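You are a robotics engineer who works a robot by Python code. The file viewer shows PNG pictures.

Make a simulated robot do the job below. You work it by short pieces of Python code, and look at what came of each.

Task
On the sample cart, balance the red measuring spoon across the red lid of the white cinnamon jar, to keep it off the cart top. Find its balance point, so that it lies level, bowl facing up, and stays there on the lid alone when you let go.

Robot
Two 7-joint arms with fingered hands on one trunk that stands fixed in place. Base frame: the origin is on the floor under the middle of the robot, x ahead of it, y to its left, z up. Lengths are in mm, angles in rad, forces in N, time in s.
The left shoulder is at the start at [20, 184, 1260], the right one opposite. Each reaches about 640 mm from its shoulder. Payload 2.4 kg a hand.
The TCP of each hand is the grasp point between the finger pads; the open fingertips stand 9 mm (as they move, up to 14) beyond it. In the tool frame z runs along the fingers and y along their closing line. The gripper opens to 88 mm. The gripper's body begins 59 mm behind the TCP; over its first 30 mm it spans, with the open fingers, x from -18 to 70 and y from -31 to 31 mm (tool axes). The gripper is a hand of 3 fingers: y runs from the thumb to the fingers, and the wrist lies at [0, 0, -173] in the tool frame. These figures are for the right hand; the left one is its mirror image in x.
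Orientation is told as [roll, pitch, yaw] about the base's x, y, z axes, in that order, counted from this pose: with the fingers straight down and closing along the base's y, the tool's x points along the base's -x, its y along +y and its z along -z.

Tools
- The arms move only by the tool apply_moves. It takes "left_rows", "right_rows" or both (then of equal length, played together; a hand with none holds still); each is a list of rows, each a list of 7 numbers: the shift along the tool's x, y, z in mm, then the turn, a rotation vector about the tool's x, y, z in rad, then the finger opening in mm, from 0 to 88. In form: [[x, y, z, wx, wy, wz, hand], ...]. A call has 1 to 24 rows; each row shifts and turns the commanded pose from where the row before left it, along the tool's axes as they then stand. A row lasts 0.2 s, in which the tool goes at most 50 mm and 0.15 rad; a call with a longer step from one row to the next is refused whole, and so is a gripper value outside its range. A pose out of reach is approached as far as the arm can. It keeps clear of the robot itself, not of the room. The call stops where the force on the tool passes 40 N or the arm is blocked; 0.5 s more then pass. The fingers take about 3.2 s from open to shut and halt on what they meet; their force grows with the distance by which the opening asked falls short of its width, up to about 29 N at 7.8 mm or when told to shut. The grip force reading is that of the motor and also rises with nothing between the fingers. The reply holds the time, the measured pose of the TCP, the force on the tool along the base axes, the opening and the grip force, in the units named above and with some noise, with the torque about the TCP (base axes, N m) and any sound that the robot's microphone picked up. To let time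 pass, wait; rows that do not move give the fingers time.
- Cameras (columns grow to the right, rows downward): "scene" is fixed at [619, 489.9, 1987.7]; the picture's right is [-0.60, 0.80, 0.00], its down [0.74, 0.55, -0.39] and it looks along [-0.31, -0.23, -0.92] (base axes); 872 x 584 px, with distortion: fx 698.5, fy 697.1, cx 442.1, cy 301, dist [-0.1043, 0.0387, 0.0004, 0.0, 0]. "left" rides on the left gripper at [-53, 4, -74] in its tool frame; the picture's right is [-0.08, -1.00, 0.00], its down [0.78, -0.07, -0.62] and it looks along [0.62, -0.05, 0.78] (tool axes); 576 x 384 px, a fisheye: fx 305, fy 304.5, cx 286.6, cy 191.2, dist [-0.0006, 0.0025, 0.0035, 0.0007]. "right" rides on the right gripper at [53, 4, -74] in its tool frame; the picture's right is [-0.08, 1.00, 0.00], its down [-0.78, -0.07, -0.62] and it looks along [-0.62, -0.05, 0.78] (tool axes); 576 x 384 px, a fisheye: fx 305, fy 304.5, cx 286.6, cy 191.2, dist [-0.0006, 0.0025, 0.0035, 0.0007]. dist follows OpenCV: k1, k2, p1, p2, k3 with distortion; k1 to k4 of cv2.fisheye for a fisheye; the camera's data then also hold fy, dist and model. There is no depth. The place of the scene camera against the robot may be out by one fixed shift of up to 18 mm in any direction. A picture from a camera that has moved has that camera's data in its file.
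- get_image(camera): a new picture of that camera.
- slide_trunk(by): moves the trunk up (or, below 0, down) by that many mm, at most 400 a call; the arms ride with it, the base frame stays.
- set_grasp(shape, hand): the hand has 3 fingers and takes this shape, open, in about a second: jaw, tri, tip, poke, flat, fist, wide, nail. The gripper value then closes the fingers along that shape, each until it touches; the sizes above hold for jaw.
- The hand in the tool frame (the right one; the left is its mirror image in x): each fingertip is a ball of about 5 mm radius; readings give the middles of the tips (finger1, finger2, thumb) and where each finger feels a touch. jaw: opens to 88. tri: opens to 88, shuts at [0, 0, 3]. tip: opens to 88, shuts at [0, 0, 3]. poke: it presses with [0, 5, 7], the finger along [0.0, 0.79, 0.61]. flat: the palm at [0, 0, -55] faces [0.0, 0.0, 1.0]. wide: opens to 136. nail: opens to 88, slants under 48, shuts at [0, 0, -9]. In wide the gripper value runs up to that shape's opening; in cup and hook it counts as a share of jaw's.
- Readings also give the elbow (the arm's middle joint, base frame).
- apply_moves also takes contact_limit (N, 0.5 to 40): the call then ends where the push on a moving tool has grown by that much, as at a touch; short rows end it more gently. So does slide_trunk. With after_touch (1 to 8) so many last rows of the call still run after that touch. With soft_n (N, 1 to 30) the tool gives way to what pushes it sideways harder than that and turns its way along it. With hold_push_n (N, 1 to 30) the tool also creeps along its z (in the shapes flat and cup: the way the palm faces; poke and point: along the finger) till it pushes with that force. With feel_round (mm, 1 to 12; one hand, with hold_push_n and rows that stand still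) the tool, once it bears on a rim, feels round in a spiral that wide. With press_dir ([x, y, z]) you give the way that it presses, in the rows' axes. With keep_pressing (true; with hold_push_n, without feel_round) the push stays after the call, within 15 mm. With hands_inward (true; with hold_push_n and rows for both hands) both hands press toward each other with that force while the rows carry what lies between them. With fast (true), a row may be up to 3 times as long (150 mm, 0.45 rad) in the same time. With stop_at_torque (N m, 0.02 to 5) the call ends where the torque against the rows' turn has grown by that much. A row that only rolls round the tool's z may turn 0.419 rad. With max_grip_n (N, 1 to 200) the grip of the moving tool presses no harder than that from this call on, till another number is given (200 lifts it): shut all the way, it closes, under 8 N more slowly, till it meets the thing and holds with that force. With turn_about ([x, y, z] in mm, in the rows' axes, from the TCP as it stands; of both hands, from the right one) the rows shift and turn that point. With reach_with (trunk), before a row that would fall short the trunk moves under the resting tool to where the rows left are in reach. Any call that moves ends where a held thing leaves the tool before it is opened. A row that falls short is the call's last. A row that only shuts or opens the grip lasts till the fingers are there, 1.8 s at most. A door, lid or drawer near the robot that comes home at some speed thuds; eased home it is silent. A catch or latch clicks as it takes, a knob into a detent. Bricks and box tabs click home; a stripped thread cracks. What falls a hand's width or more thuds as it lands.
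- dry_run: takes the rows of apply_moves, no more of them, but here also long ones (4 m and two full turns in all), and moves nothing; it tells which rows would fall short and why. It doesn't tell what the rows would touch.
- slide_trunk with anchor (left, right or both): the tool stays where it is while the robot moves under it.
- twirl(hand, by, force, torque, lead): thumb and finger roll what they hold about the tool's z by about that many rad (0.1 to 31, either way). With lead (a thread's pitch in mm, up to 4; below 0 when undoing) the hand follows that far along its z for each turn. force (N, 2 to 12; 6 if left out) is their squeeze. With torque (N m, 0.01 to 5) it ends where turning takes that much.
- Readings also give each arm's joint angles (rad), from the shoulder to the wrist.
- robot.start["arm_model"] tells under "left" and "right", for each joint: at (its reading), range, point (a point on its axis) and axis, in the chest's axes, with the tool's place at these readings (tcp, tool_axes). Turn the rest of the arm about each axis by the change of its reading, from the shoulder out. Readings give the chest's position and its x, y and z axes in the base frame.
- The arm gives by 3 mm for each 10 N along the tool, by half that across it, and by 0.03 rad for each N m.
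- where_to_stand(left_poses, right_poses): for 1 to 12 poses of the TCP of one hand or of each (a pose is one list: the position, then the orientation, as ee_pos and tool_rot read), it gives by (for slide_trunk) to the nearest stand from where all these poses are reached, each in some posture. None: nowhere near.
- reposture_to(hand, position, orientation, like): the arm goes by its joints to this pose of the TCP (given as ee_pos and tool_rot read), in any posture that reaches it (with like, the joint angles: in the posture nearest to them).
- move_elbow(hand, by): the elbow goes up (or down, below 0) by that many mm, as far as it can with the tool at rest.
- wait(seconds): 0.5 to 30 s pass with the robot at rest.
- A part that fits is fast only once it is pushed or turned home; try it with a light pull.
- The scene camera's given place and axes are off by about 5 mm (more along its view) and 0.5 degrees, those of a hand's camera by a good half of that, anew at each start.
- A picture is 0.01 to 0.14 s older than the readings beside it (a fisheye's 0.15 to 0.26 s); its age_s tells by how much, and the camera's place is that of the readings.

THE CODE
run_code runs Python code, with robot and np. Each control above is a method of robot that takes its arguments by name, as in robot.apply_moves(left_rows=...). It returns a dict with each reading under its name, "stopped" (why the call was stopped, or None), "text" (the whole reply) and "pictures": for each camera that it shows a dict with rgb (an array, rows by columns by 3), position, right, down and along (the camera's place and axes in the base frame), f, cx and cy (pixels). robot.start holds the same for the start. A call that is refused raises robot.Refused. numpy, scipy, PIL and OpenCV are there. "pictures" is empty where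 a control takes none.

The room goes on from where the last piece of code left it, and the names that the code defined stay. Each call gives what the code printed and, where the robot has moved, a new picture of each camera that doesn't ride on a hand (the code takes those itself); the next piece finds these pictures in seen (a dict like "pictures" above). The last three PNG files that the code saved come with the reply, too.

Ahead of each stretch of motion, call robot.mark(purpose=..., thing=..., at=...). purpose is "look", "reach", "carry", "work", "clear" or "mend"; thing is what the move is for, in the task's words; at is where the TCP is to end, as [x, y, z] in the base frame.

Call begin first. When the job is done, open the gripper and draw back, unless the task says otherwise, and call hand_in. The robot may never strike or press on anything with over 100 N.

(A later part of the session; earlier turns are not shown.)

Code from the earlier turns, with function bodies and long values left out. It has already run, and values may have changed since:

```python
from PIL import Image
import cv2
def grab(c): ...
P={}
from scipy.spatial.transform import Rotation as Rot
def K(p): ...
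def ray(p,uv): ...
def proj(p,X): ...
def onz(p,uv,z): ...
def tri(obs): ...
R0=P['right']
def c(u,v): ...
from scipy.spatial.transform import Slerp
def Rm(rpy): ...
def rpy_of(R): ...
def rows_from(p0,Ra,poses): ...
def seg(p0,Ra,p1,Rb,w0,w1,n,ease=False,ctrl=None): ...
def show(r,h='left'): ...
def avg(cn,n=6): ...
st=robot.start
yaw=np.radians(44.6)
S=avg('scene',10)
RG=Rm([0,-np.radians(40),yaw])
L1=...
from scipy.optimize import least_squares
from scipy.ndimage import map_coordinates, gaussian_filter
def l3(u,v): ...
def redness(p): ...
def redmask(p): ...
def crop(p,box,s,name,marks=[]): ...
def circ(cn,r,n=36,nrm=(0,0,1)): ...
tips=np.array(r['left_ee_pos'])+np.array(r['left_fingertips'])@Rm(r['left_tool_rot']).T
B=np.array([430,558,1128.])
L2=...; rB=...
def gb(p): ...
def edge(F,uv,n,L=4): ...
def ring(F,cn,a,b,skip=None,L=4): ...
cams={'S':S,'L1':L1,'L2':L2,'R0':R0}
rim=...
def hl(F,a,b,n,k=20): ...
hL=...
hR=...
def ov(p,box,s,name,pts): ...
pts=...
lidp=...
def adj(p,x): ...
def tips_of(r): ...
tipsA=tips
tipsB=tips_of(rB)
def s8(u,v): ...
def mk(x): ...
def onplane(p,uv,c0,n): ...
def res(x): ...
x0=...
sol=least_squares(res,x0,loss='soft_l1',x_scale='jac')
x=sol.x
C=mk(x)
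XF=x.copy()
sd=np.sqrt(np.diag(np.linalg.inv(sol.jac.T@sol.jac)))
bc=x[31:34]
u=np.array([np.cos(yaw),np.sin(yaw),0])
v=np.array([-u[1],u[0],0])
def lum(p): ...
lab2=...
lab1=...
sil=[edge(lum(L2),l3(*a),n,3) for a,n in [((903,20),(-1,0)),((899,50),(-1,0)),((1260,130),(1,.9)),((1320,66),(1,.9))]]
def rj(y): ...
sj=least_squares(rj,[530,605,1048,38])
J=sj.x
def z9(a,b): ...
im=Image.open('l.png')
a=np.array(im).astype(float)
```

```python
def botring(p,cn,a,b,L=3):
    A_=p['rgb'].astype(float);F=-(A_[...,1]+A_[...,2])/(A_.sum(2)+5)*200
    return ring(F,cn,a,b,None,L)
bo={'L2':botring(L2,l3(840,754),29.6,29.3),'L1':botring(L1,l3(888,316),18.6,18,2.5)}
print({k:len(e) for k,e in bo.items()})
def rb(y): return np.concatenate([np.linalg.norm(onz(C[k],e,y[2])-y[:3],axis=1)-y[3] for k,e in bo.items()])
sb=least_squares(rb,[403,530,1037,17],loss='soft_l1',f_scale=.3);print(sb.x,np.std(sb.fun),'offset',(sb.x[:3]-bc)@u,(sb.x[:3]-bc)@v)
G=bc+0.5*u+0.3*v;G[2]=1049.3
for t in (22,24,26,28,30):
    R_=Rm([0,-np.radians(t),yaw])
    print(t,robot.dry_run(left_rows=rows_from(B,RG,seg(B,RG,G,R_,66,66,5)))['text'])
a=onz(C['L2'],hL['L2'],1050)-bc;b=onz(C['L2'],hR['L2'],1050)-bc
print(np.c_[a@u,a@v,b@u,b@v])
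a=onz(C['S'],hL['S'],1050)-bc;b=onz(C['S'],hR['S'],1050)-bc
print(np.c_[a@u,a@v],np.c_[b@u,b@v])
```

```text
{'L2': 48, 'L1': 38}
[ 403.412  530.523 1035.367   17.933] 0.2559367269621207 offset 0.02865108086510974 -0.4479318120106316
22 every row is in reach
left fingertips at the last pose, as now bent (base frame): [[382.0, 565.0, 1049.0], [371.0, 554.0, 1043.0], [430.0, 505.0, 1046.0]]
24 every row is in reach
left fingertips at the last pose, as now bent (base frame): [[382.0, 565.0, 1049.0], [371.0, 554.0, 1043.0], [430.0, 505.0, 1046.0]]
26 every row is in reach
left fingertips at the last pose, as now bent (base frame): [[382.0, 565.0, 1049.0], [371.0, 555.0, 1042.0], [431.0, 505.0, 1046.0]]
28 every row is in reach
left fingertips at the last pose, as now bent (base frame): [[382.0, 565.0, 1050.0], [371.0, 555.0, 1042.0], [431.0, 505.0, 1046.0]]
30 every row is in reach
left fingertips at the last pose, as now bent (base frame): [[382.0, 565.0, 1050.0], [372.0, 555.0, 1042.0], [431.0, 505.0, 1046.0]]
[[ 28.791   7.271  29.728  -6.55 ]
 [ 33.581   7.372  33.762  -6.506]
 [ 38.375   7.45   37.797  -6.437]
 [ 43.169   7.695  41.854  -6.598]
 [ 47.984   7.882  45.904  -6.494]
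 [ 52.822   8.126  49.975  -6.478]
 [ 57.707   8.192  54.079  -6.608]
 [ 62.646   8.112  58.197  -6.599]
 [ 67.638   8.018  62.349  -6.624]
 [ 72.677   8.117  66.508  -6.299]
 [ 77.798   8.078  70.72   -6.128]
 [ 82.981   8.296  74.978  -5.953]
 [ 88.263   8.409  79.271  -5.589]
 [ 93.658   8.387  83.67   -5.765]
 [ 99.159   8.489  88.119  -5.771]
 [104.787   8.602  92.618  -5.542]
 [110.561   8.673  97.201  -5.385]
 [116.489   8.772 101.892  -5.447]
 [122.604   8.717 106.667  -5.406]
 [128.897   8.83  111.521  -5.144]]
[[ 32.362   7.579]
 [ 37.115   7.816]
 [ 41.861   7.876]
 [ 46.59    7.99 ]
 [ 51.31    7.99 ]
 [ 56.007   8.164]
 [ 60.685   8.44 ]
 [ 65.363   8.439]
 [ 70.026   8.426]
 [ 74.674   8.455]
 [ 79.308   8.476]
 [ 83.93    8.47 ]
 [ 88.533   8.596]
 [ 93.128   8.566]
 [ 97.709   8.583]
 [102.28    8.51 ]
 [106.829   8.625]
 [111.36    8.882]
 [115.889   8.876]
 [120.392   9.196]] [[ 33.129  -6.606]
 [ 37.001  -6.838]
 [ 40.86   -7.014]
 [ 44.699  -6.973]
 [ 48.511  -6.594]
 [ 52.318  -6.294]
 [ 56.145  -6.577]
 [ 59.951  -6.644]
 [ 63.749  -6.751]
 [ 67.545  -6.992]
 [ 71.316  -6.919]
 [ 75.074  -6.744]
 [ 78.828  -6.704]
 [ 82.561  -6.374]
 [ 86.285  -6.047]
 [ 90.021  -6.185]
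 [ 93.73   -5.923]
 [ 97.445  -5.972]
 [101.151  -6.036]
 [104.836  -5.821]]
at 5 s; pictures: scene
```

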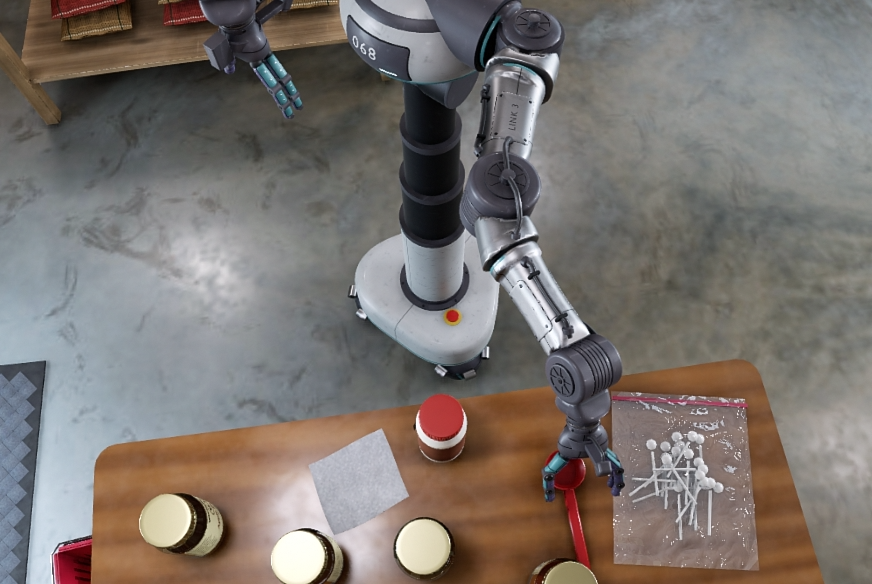

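```python
yawG=np.radians(45.3)
RG2=Rm([0,-np.radians(24),yawG])
G=bc+0.8*u+0.2*v;G[2]=1048.8
Cp=G+[0,0,19]
rows=rows_from(B,RG,seg(B,RG,Cp,RG2,66,66,6,ease=True,ctrl=Cp+[3,3,28]))
robot.mark(purpose='reach',thing='red measuring spoon',at=[float(a) for a in G.round(1)])
r=robot.apply_moves(left_rows=rows);show(r);rC=r
L3=avg('left');C['L3']=adj(L3,XF[6:12])
crop(C['L3'],(0,0,576,384),3,'l.png',[(circ(bc,XF[34]),(0,255,0)),(circ(sb.x[:3],sb.x[3]),(0,255,255)),(tips_of(r),(255,255,0))])
print(Cp)
```

```text
t 6.5 stopped None
  left_ee_pos [402.5, 531.9, 1064.3]
  left_tool_rot [0.0, -0.417, 0.789]
  left_wrist_force [0.8, 0.0, 0.0]
  left_torque [-0.01, 0.01, -0.01]
  left_width 65.2
  left_finger_force 0.1
  left_shape jaw
  left_fingertips [[-7.7, 38.3, 3.3], [7.3, 38.0, 2.6], [0.0, -38.7, 2.7]]
  left_joint angles [1.541, 0.387, -1.395, 0.719, 1.609, -1.047, 1.21]
  left_elbow [231.5, 301.6, 1248.5]
  left joints allow a turn about the tool's z of [4.189, -1.745]
  chest position [0.9, -1.4, 1259.9]
[ 403.506  531.526 1067.8  ]
at 6 s; pictures: scene, l.png
```

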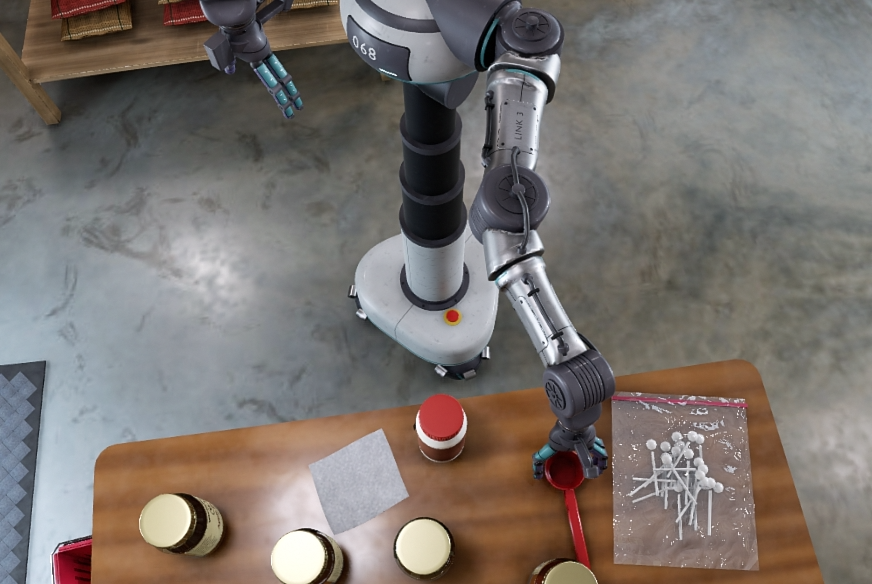

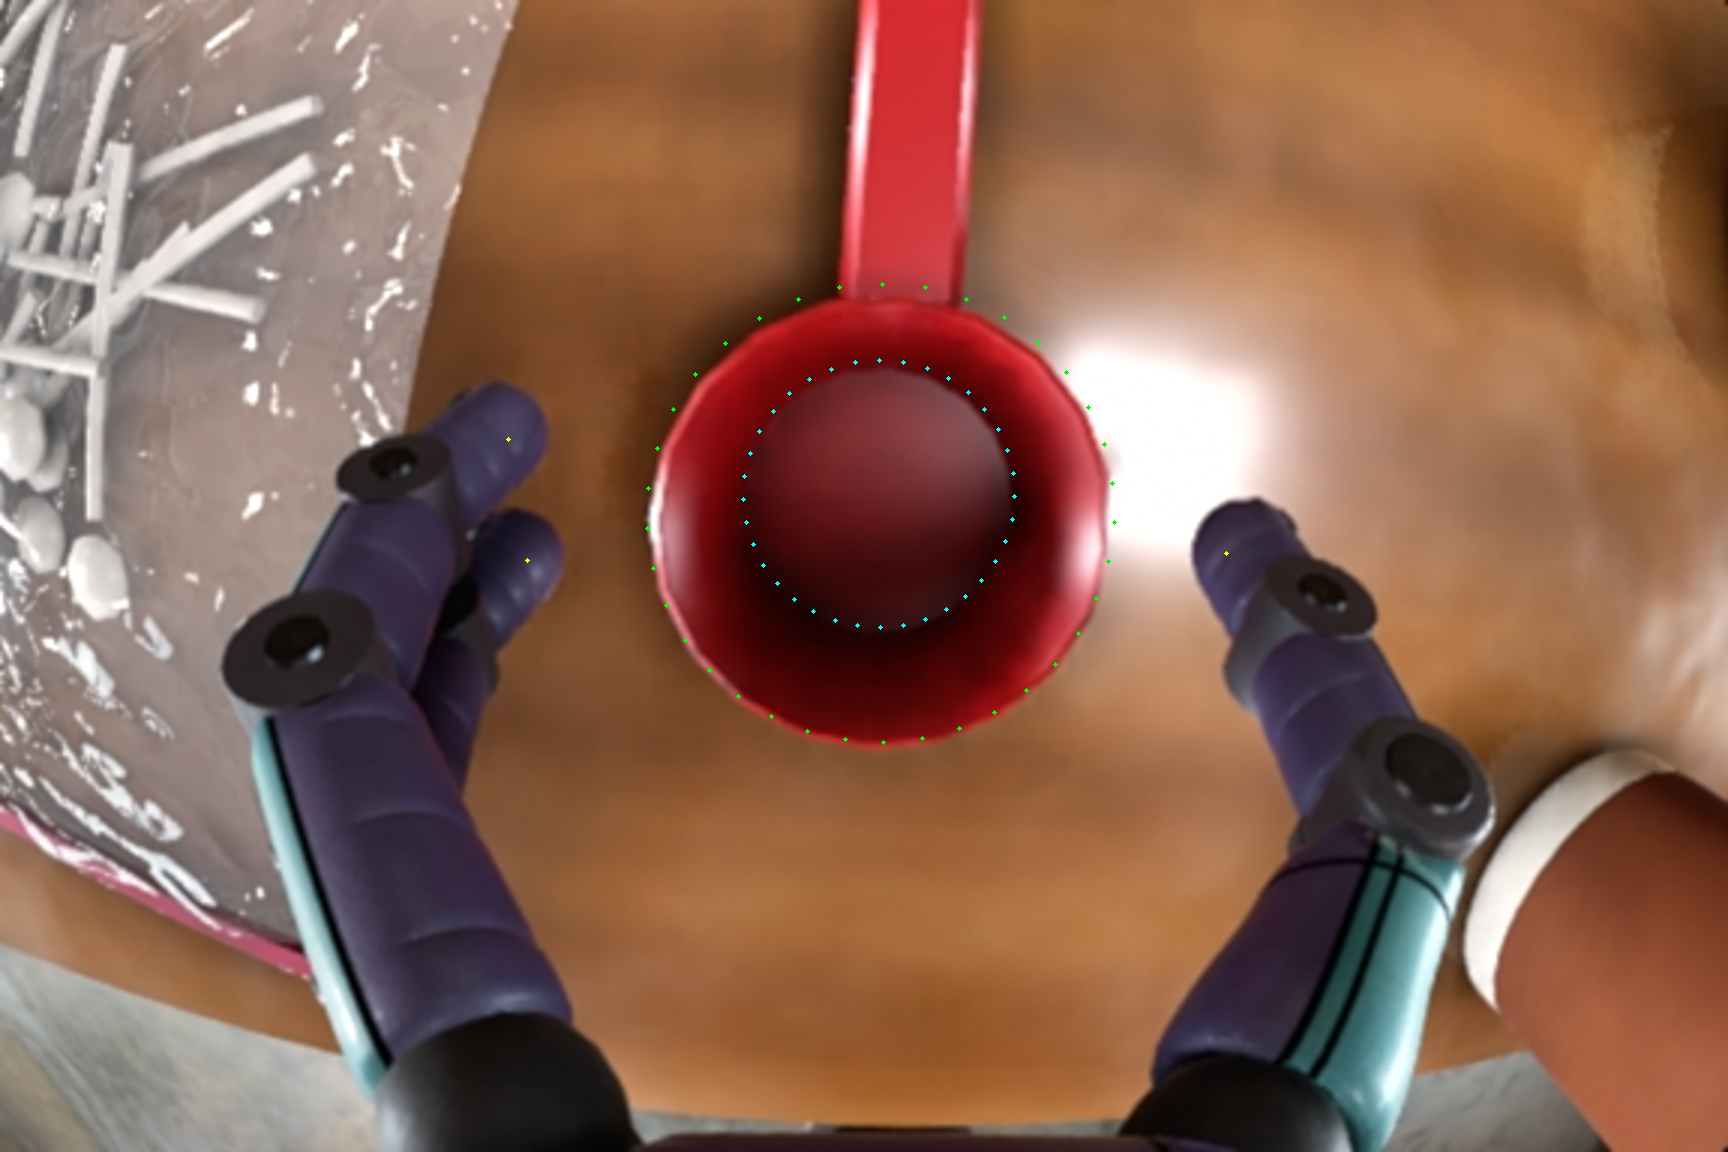

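```python
print({k:v_ for k,v_ in L3.items() if k!='rgb'})
g=robot.get_image(camera='left');print(g['text'])
def cam_in_tool(p,r):
    R=Rm(r['left_tool_rot']);return R.T@(p['position']-r['left_ee_pos']),R.T@np.stack([p['right'],p['down'],p['along']],1)
print(cam_in_tool(L2,rB),cam_in_tool(L3,rC),cam_in_tool(P['left'],st))
rim['L3']=ring(gb(L3),l3(879,521),76,74.5,np.array([0.05,-1]));print(len(rim['L3']))
def rr(y):
    n=np.array([y[4],y[5],1]);n/=np.linalg.norm(n)
    return np.concatenate([(np.linalg.norm(onplane(C[k],rim[k],y[:3],n)-y[:3],axis=1)-y[3])/np.linalg.norm(y[:3]-C[k]['position'])*305 for k in('L1','L2','L3')])
s3=least_squares(rr,[403,530,1053,26.7,0,0],loss='soft_l1',f_scale=.5);print(s3.x,np.std(s3.fun))
hL['L3']=hl(gb(L3),l3(839,280),l3(859,15),[-1,0]);hR['L3']=hl(gb(L3),l3(963,280),l3(982,15),[1,0])
for z in (1040,1044,1048,1052):
    for k in ('S','L2','L3'):
        a=onz(C[k],hL[k],z)-bc;b=onz(C[k],hR[k],z)-bc
        a=a[a@u<68];b=b[b@u<68]
        fa=np.polyfit(a@u,a@v,1);fb=np.polyfit(b@u,b@v,1);s_=np.array([33,47,62])
        print(z,k,'centre',np.polyval((fa+fb)/2,s_),'width',np.polyval(fa-fb,s_))
```

```text
{'position': array([ 411.6,  549.9, 1154.2]), 'right': array([ 0.761, -0.647,  0.034]), 'down': array([-0.633, -0.732,  0.252]), 'along': array([-0.138, -0.213, -0.967]), 'f': 305.0, 'cx': 286.6, 'cy': 191.2, 'fy': 304.5, 'dist': array([-0.001,  0.003,  0.004,  0.001]), 'model': 'fisheye', 'age_s': 0.207}
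taken
(array([-52.561,   5.818, -74.159]), array([[-0.086,  0.78 ,  0.619],
       [-0.996, -0.068, -0.051],
       [ 0.002, -0.621,  0.783]])) (array([-53.952,   6.224, -74.426]), array([[-0.084,  0.781,  0.619],
       [-0.996, -0.066, -0.052],
       [ 0.   , -0.621,  0.783]])) (array([-51.968,   5.252, -72.848]), array([[-0.086,  0.78 ,  0.619],
       [-0.996, -0.067, -0.053],
       [ 0.   , -0.622,  0.783]]))
41
[ 402.761  530.568 1053.202   26.524    0.015    0.026] 0.8724246485265436
1040 S centre [2.387 2.569 2.764] width [14.557 14.9   15.267]
1040 L2 centre [0.085 0.272 0.473] width [14.713 15.179 15.679]
1040 L3 centre [-0.272 -0.022  0.246] width [15.214 15.322 15.438]
1044 S centre [1.611 1.793 1.988] width [14.485 14.828 15.195]
1044 L2 centre [0.211 0.427 0.66 ] width [14.414 14.822 15.259]
1044 L3 centre [0.004 0.254 0.522] width [14.681 14.789 14.905]
1048 S centre [0.835 1.017 1.212] width [14.413 14.755 15.123]
1048 L2 centre [0.353 0.57  0.803] width [14.082 14.49  14.927]
1048 L3 centre [0.28  0.53  0.798] width [14.147 14.256 14.372]
1052 S centre [0.059 0.241 0.436] width [14.34  14.683 15.051]
1052 L2 centre [0.516 0.693 0.883] width [13.789 14.118 14.47 ]
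1052 L3 centre [0.556 0.806 1.074] width [13.614 13.723 13.839]
at 6 s; pictures: none, as the robot has not moved
```

```python
CT=np.array([-52.8,5.7,-73.9]);MC=(cam_in_tool(L2,rB)[1]+cam_in_tool(L3,rC)[1]+cam_in_tool(P['left'],st)[1])/3
def pose_from(p):
    M=np.stack([p['right'],p['down'],p['along']],1);R=Rot.from_matrix(M@MC.T).as_matrix()
    return p['position']-R@CT,R
pc,Rc=pose_from(L3);print(pc,pose_from(L2)[0],pose_from(L1)[0])
bc=s3.x[:3].copy()
G=bc+1.0*u+0.2*v;G[2]=1049.3
rows=rows_from(pc,RG2,seg(pc,RG2,G,RG2,66,66,4,ease=True))
r=robot.apply_moves(left_rows=rows,contact_limit=4);show(r);rD=r
L4=avg('left');C['L4']=adj(L4,XF[6:12]);print(G,pose_from(L4)[0])
crop(C['L4'],(100,0,476,300),4,'l.png',[(circ(bc,26.5),(0,255,0)),(tips_of(r),(255,255,0))])
```

```text
[ 402.73   532.865 1065.247] [ 429.316  558.501 1127.34 ] [ 336.539  480.06  1223.741]
t 7.7 stopped None
  left_ee_pos [403.1, 531.1, 1050.2]
  left_tool_rot [-0.002, -0.417, 0.789]
  left_wrist_force [-0.7, 0.3, -0.3]
  left_torque [-0.04, 0.0, -0.04]
  left_width 65.2
  left_finger_force 0.1
  left_shape jaw
  left_fingertips [[-7.7, 38.3, 3.3], [7.3, 38.0, 2.6], [0.0, -38.7, 2.7]]
  left_joint angles [1.51, 0.384, -1.365, 0.723, 1.62, -1.014, 1.201]
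  left_elbow [233.7, 296.5, 1243.2]
  left joints allow a turn about the tool's z of [4.189, -1.745]
  chest position [0.8, -1.2, 1259.9]
[ 403.332  531.412 1049.3  ] [ 402.985  531.278 1050.61 ]
at 8 s; pictures: scene, l.png
```

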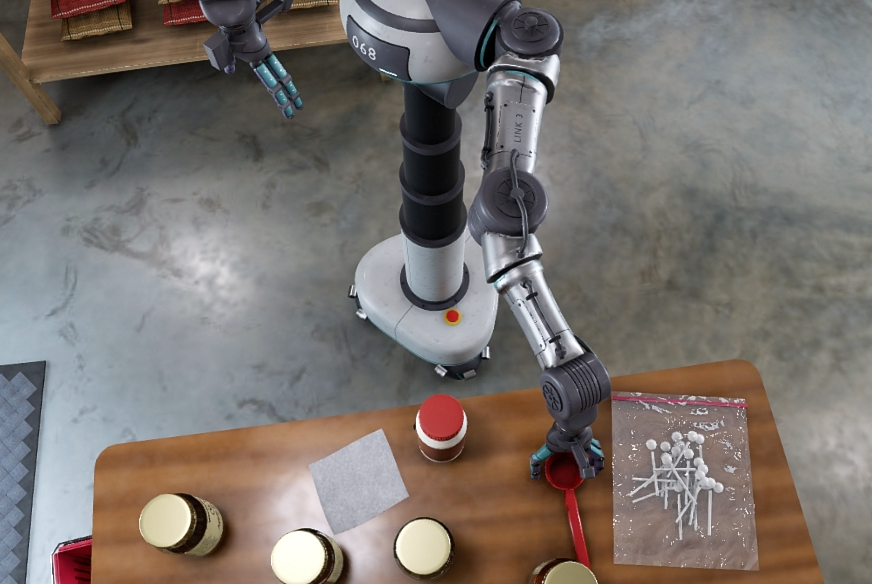

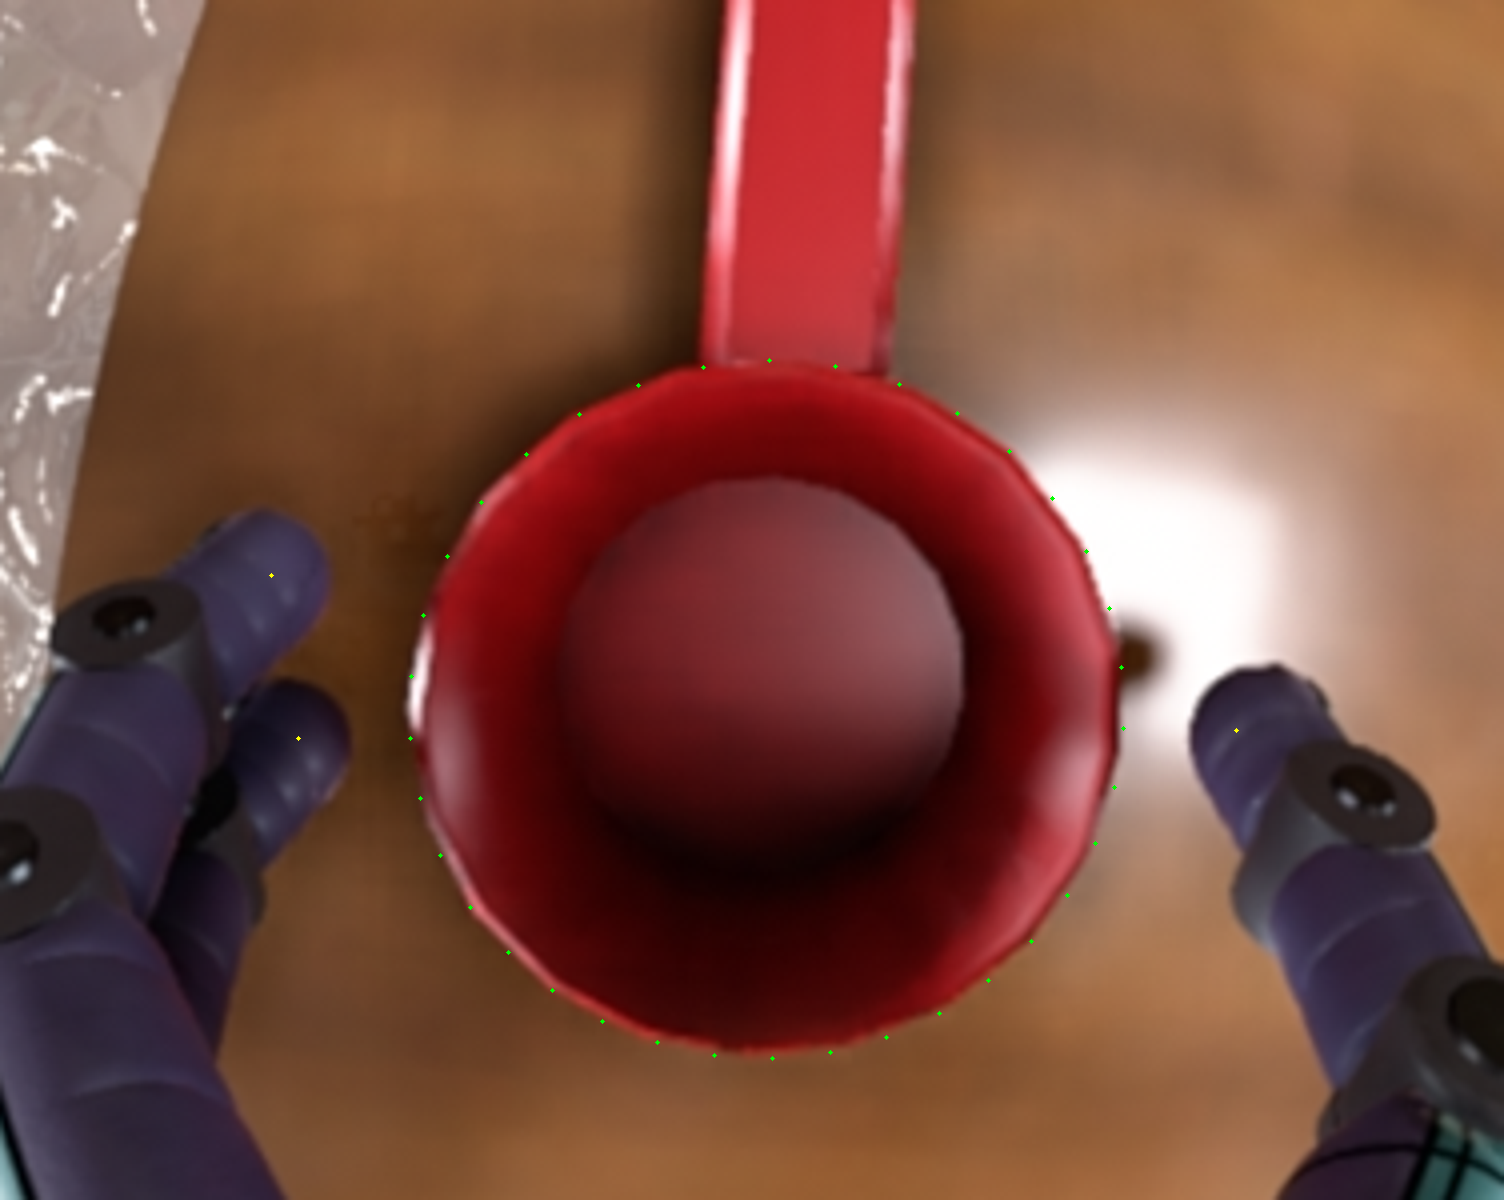

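```python
dn=RG2.T@np.array([0,0,-1.5])
r=robot.apply_moves(left_rows=[[*map(float,dn),0,0,0,62],[0,0,0,0,0,0,0],[0,0,0,0,0,0,0]],max_grip_n=5);show(r);rE=r;print(r['text'])
L5=avg('left');C['L5']=adj(L5,XF[6:12]);print(G,pose_from(L5)[0])
crop(C['L5'],(100,0,476,300),4,'l.png',[(circ(bc,26.5),(0,255,0)),(circ([bc[0],bc[1],1035.4],17.8),(0,255,255)),(tips_of(r),(255,255,0))])
```

```text
t 9.5 stopped None
  left_ee_pos [403.4, 531.2, 1049.7]
  left_tool_rot [0.0, -0.417, 0.789]
  left_wrist_force [0.6, 0.9, -0.3]
  left_mean force [-0.39, 0.22, -0.05]
  left_torque [0.0, -0.03, 0.03]
  left_width 45.2
  left_finger_force 5.1
  left_shape jaw
  left_fingertips [[-8.0, 26.9, 3.0], [8.1, 26.8, 2.9], [0.6, -29.8, 3.1]]
  left_touch [[-7.3, 24.8, 2.3], [6.0, 24.4, 4.0], [1.8, -26.8, -0.6]]
  left_joint angles [1.508, 0.386, -1.365, 0.716, 1.618, -1.014, 1.206]
  left_elbow [231.5, 299.6, 1244.1]
  left joints allow a turn about the tool's z of [4.189, -1.745]
  chest position [0.8, -1.3, 1259.9]
time: 9.5
left_ee_pos: [403.4, 531.2, 1049.7]
left_tool_rot: [0.0, -0.417, 0.789]
left_wrist_force: [0.6, 0.9, -0.3]
left_mean force: [-0.39, 0.22, -0.05]
left_torque: [0.0, -0.03, 0.03]
left_width: 45.2
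left_finger_force: 5.1
left_shape: jaw
left_fingertips: [[-8.0, 26.9, 3.0], [8.1, 26.8, 2.9], [0.6, -29.8, 3.1]]
left_touch: [[-7.3, 24.8, 2.3], [6.0, 24.4, 4.0], [1.8, -26.8, -0.6]]
left_joint angles: [1.508, 0.386, -1.365, 0.716, 1.618, -1.014, 1.206]
left_elbow: [231.5, 299.6, 1244.1]
right_ee_pos: [324.8, 16.2, 1357.9]
right_tool_rot: [-0.001, -0.001, 0.002]
right_wrist_force: [0.3, -0.5, 0.4]
right_mean force: [0.14, 0.23, -0.31]
right_torque: [0.01, 0.02, 0.01]
right_width: 87.9
right_finger_force: 0.0
right_shape: jaw
right_fingertips: [[8.2, 49.0, 3.9], [-8.2, 49.1, 4.2], [-0.6, -50.0, 3.5]]
right_joint angles: [2.445, -0.202, 1.093, 0.602, 2.574, 1.953, 2.36]
right_elbow: [179.0, -112.3, 1426.1]
left joints allow a turn about the tool's z of: [4.189, -1.745]
trunk travel left (down, up): [-473.0, 357.0]
chest position: [0.8, -1.3, 1259.9]
chest axes: [[1.0, 0.0, -0.0003], [0.0, 1.0, -0.0002], [0.0003, 0.0002, 1.0]]
[ 403.332  531.412 1049.3  ] [ 403.161  531.487 1050.111]
at 10 s; pictures: scene, l.png
```

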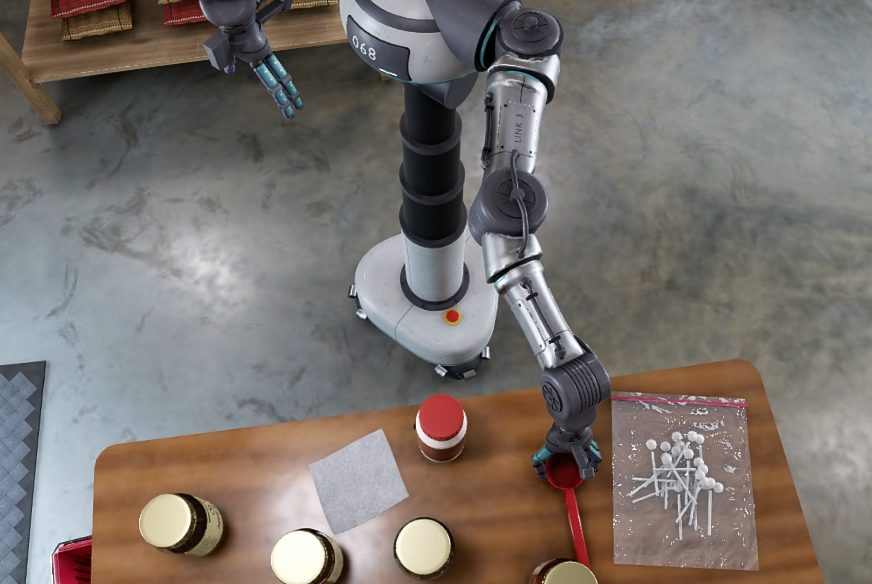

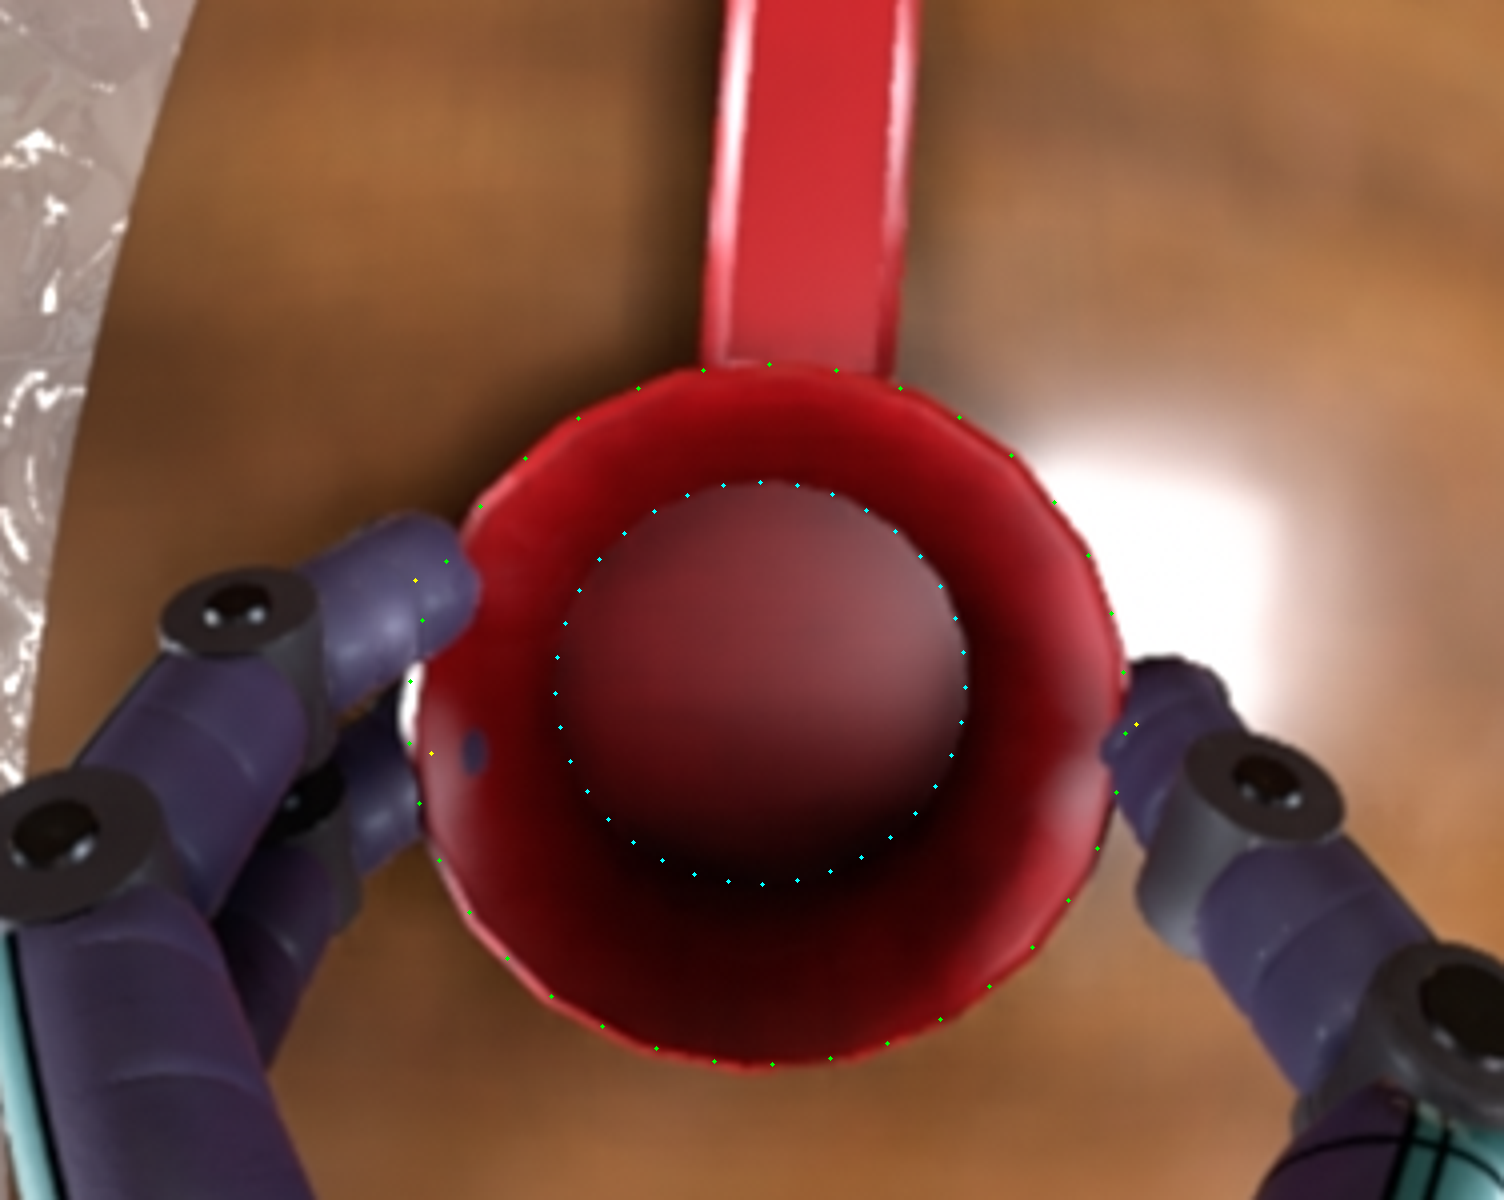

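```python
pg,Rg=pose_from(L5)
lid=XF[37:40].copy()
yawP=np.radians(20);uP=np.array([np.cos(yawP),np.sin(yawP),0]);vP=np.array([-uP[1],uP[0],0])
RP=Rm([0,-np.radians(24),yawP])
PL=lid-10*uP+[0,0,15.5]
U1=pg-18*u+[0,0,70]
pose1=seg(pg,RG2,U1,RG2,0,0,6,ease=True,ctrl=pg-9*u+3*v+[0,0,22])
H=PL+[0,0,24]
def bez(p0,c1,c2,p1,Ra,Rb,n,w,t0=0.):
    sl=Slerp([0,1],Rot.from_matrix([Ra,Rb]));o=[]
    for i in range(1,n+1):
        t=i/n;t=.4*t+.6*(3*t*t-2*t**3)
        s=np.clip((t-t0)/(1-t0),0,1)
        o.append(((1-t)**3*p0+3*t*(1-t)**2*c1+3*t*t*(1-t)*c2+t**3*p1,sl(s).as_matrix(),w))
    return o
pose2=bez(U1,U1-25*u+[0,0,95],H+70*v+[0,0,22],H,RG2,RP,13,0,.2)
for q,R_,w in pose1+pose2:
    e=q+R_@RG2.T@(134*u);print(q.round(),e.round(),'salsa gap',round(np.linalg.norm(e[:2]-J[:2])-36-7),'cinnamon gap',round(np.linalg.norm(q[:2]-lid[:2])-31-45))
d=robot.dry_run(left_rows=rows_from(pg,RG2,pose1+pose2+[(PL,RP,0)]));print(d['text'])
if 'every row is in reach' in d['text']:
    robot.mark(purpose='carry',thing='red measuring spoon',at=[float(a) for a in PL.round(1)])
    r=robot.apply_moves(left_rows=rows_from(pg,RG2,pose1));show(r)
    L6=avg('left');C['L6']=adj(L6,XF[6:12]);p6,R6=pose_from(L6);print(U1,p6)
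    def held(X,p,R): return (X-pg)@Rg@R.T+p
    RIM=circ(bc,26.5);BOT=circ([bc[0],bc[1],1035.4],17.8)
    crop(C['L6'],(100,0,476,300),4,'l.png',[(held(RIM,p6,R6),(0,255,0)),(held(BOT,p6,R6),(0,255,255))])
    S6=avg('scene');crop(S6,(490,400,650,584),6,'s.png')
```

```text
[ 401.  530. 1056.] [ 497.  625. 1056.] salsa gap -2 cinnamon gap 91
[ 398.  529. 1065.] [ 494.  623. 1065.] salsa gap 0 cinnamon gap 90
[ 396.  526. 1079.] [ 491.  620. 1079.] salsa gap 2 cinnamon gap 89
[ 393.  523. 1094.] [ 489.  618. 1094.] salsa gap 3 cinnamon gap 88
[ 391.  521. 1109.] [ 487.  615. 1109.] salsa gap 4 cinnamon gap 86
[ 390.  519. 1120.] [ 486.  613. 1120.] salsa gap 5 cinnamon gap 85
[ 388.  516. 1131.] [ 484.  610. 1131.] salsa gap 7 cinnamon gap 84
[ 387.  512. 1146.] [ 482.  606. 1146.] salsa gap 8 cinnamon gap 80
[ 386.  505. 1163.] [ 481.  599. 1163.] salsa gap 10 cinnamon gap 75
[ 386.  495. 1179.] [ 485.  586. 1179.] salsa gap 10 cinnamon gap 66
[ 389.  482. 1194.] [ 492.  567. 1194.] salsa gap 13 cinnamon gap 54
[ 394.  466. 1206.] [ 502.  546. 1206.] salsa gap 24 cinnamon gap 38
[ 402.  450. 1214.] [ 513.  524. 1214.] salsa gap 42 cinnamon gap 21
[ 411.  432. 1219.] [ 526.  500. 1219.] salsa gap 63 cinnamon gap 2
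[ 421.  416. 1221.] [ 540.  478. 1221.] salsa gap 85 cinnamon gap -17
[ 432.  401. 1220.] [ 553.  457. 1220.] salsa gap 107 cinnamon gap -35
[ 441.  389. 1218.] [ 565.  440. 1218.] salsa gap 126 cinnamon gap -49
[ 450.  379. 1215.] [ 575.  426. 1215.] salsa gap 141 cinnamon gap -60
[ 456.  373. 1213.] [ 582.  417. 1213.] salsa gap 152 cinnamon gap -66
every row is in reach
left fingertips at the last pose, as now bent (base frame): [[455.0, 400.0, 1188.0], [441.0, 395.0, 1182.0], [467.0, 344.0, 1185.0]]
t 11.1 stopped None
  left_ee_pos [390.4, 518.0, 1119.5]
  left_tool_rot [0.0, -0.418, 0.788]
  left_wrist_force [-0.8, -0.3, -0.5]
  left_torque [0.0, 0.04, 0.02]
  left_width 44.9
  left_finger_force 4.8
  left_shape jaw
  left_fingertips [[-8.0, 25.6, 3.2], [8.4, 26.5, 2.5], [0.3, -30.5, 3.3]]
  left_touch [[-7.1, 23.0, 2.4], [5.9, 22.5, 3.1], [0.4, -28.0, -1.2]]
  left_joint angles [1.682, 0.244, -1.475, 1.007, 1.609, -1.154, 1.07]
  left_elbow [244.1, 267.0, 1284.8]
  left joints allow a turn about the tool's z of [4.014, -1.92]
  chest position [0.6, -0.0, 1261.0]
[ 390.344  518.849 1120.111] [ 390.921  518.794 1119.194]
at 11 s; pictures: scene, l.png, s.png
```

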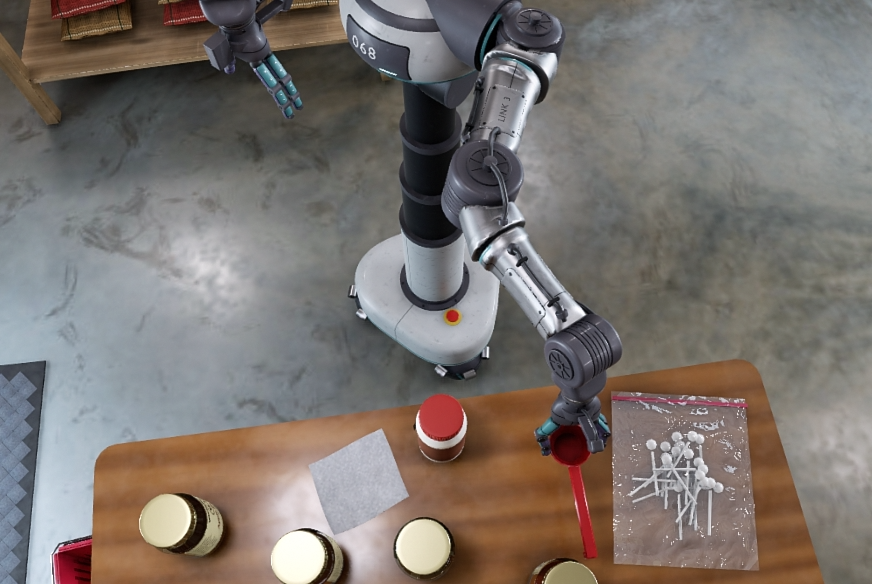

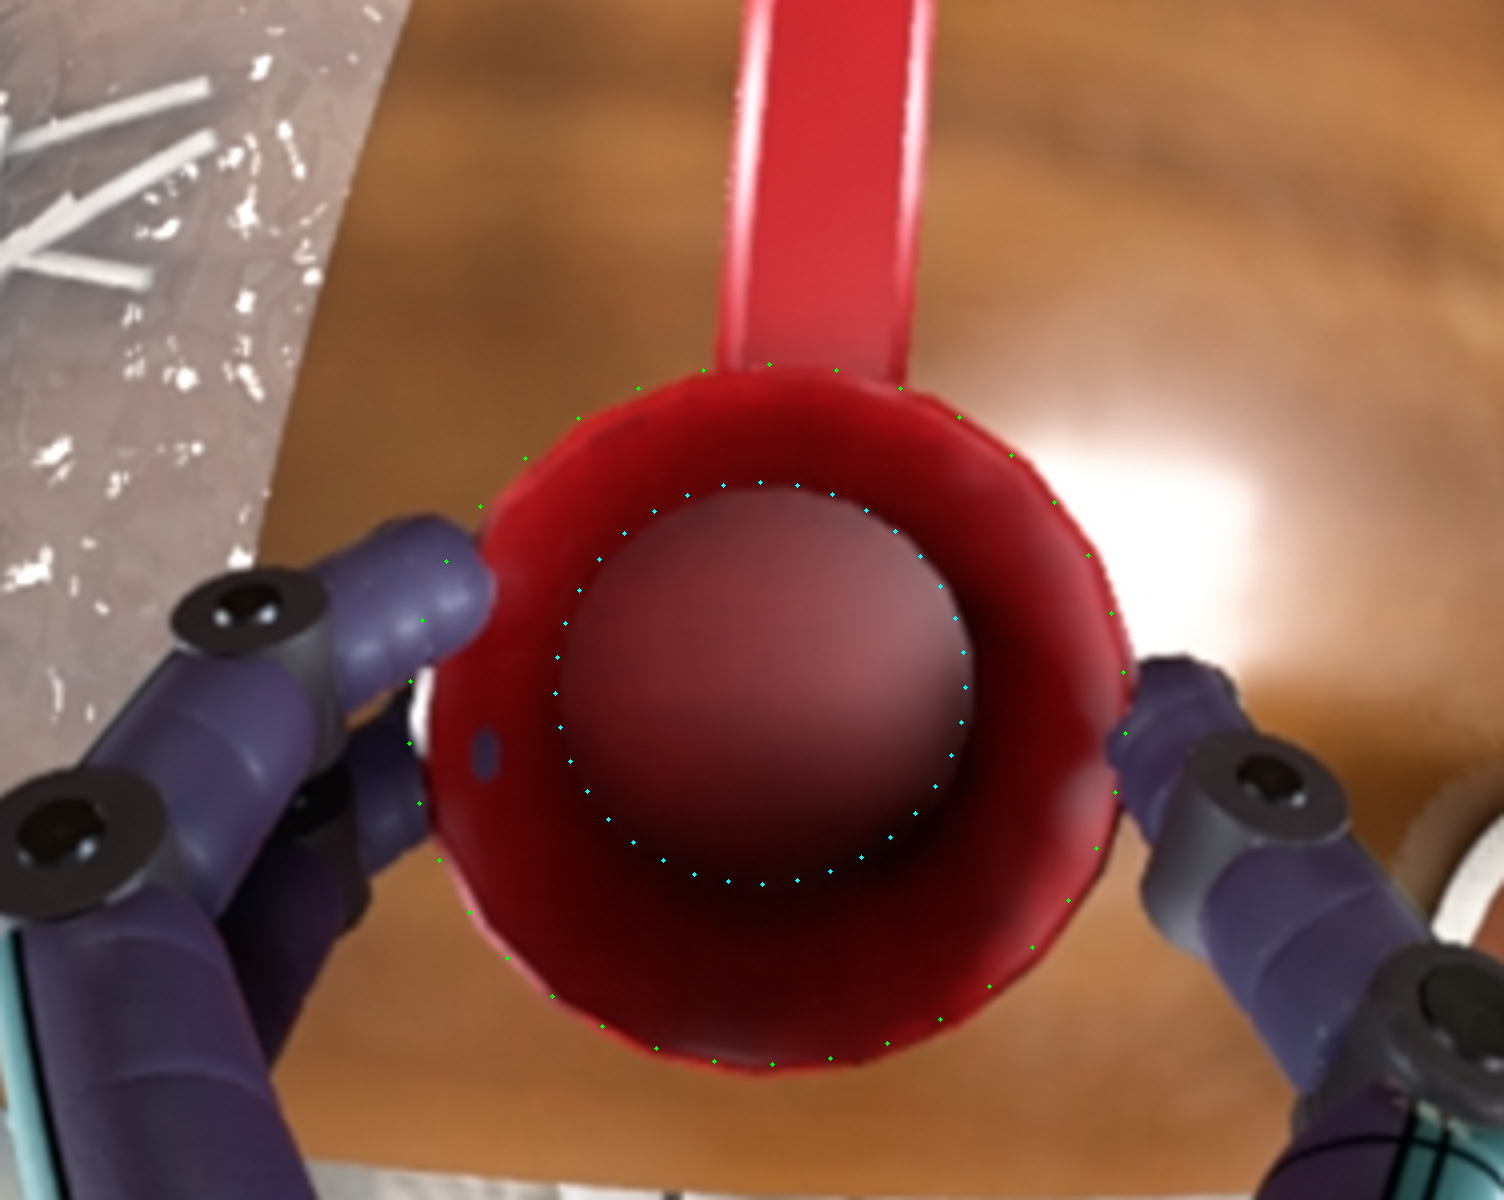

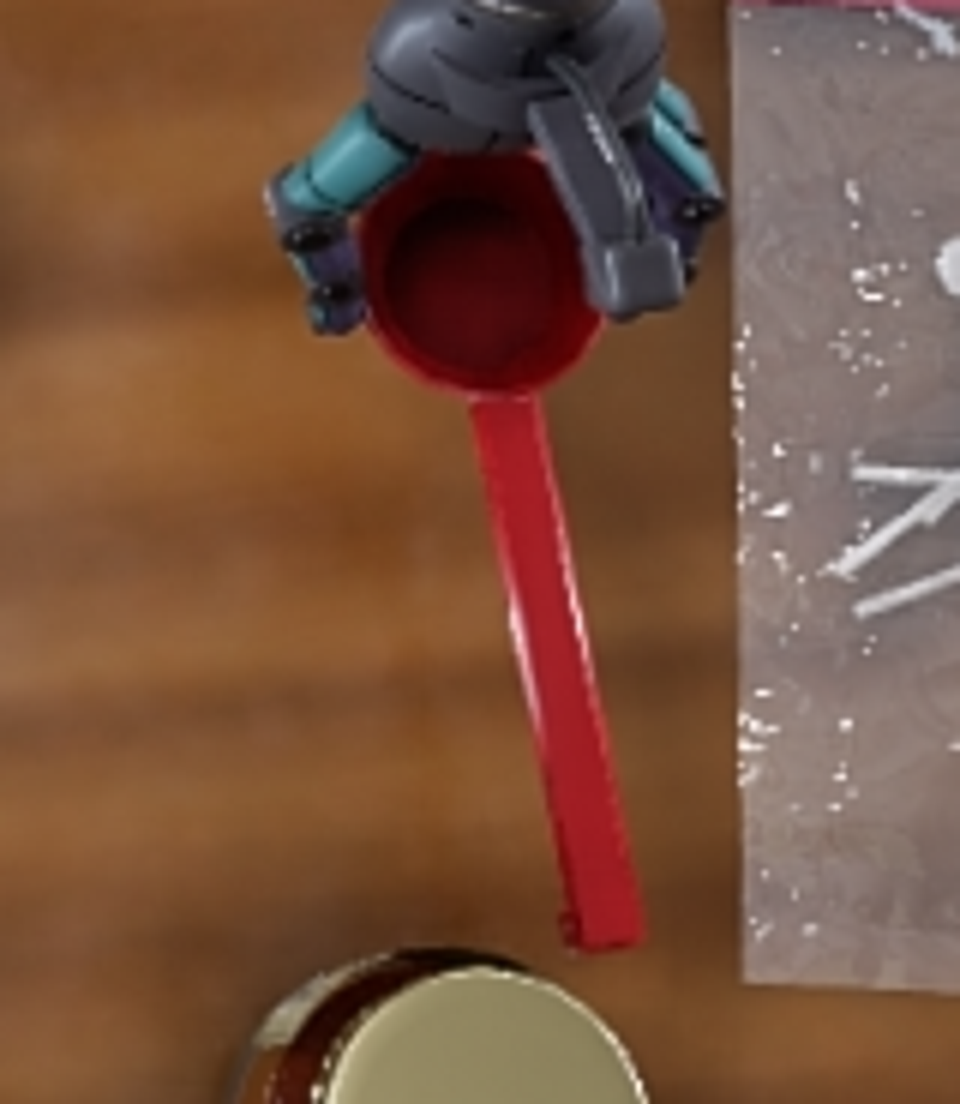

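```python
S6=avg('scene',12);crop(S6,(565,520,615,570),20,'s.png')
R6p=avg('right',10);crop(R6p,(476,60,576,260),6,'r.png')
print(proj(C['R0'],[p6,p6+134*u,H,H+134*uP]))
```

```text
[[600.489 108.07 ]
 [607.521 156.751]
 [572.693 178.78 ]
 [554.775 242.05 ]]
at 11 s; pictures: s.png, r.png
```

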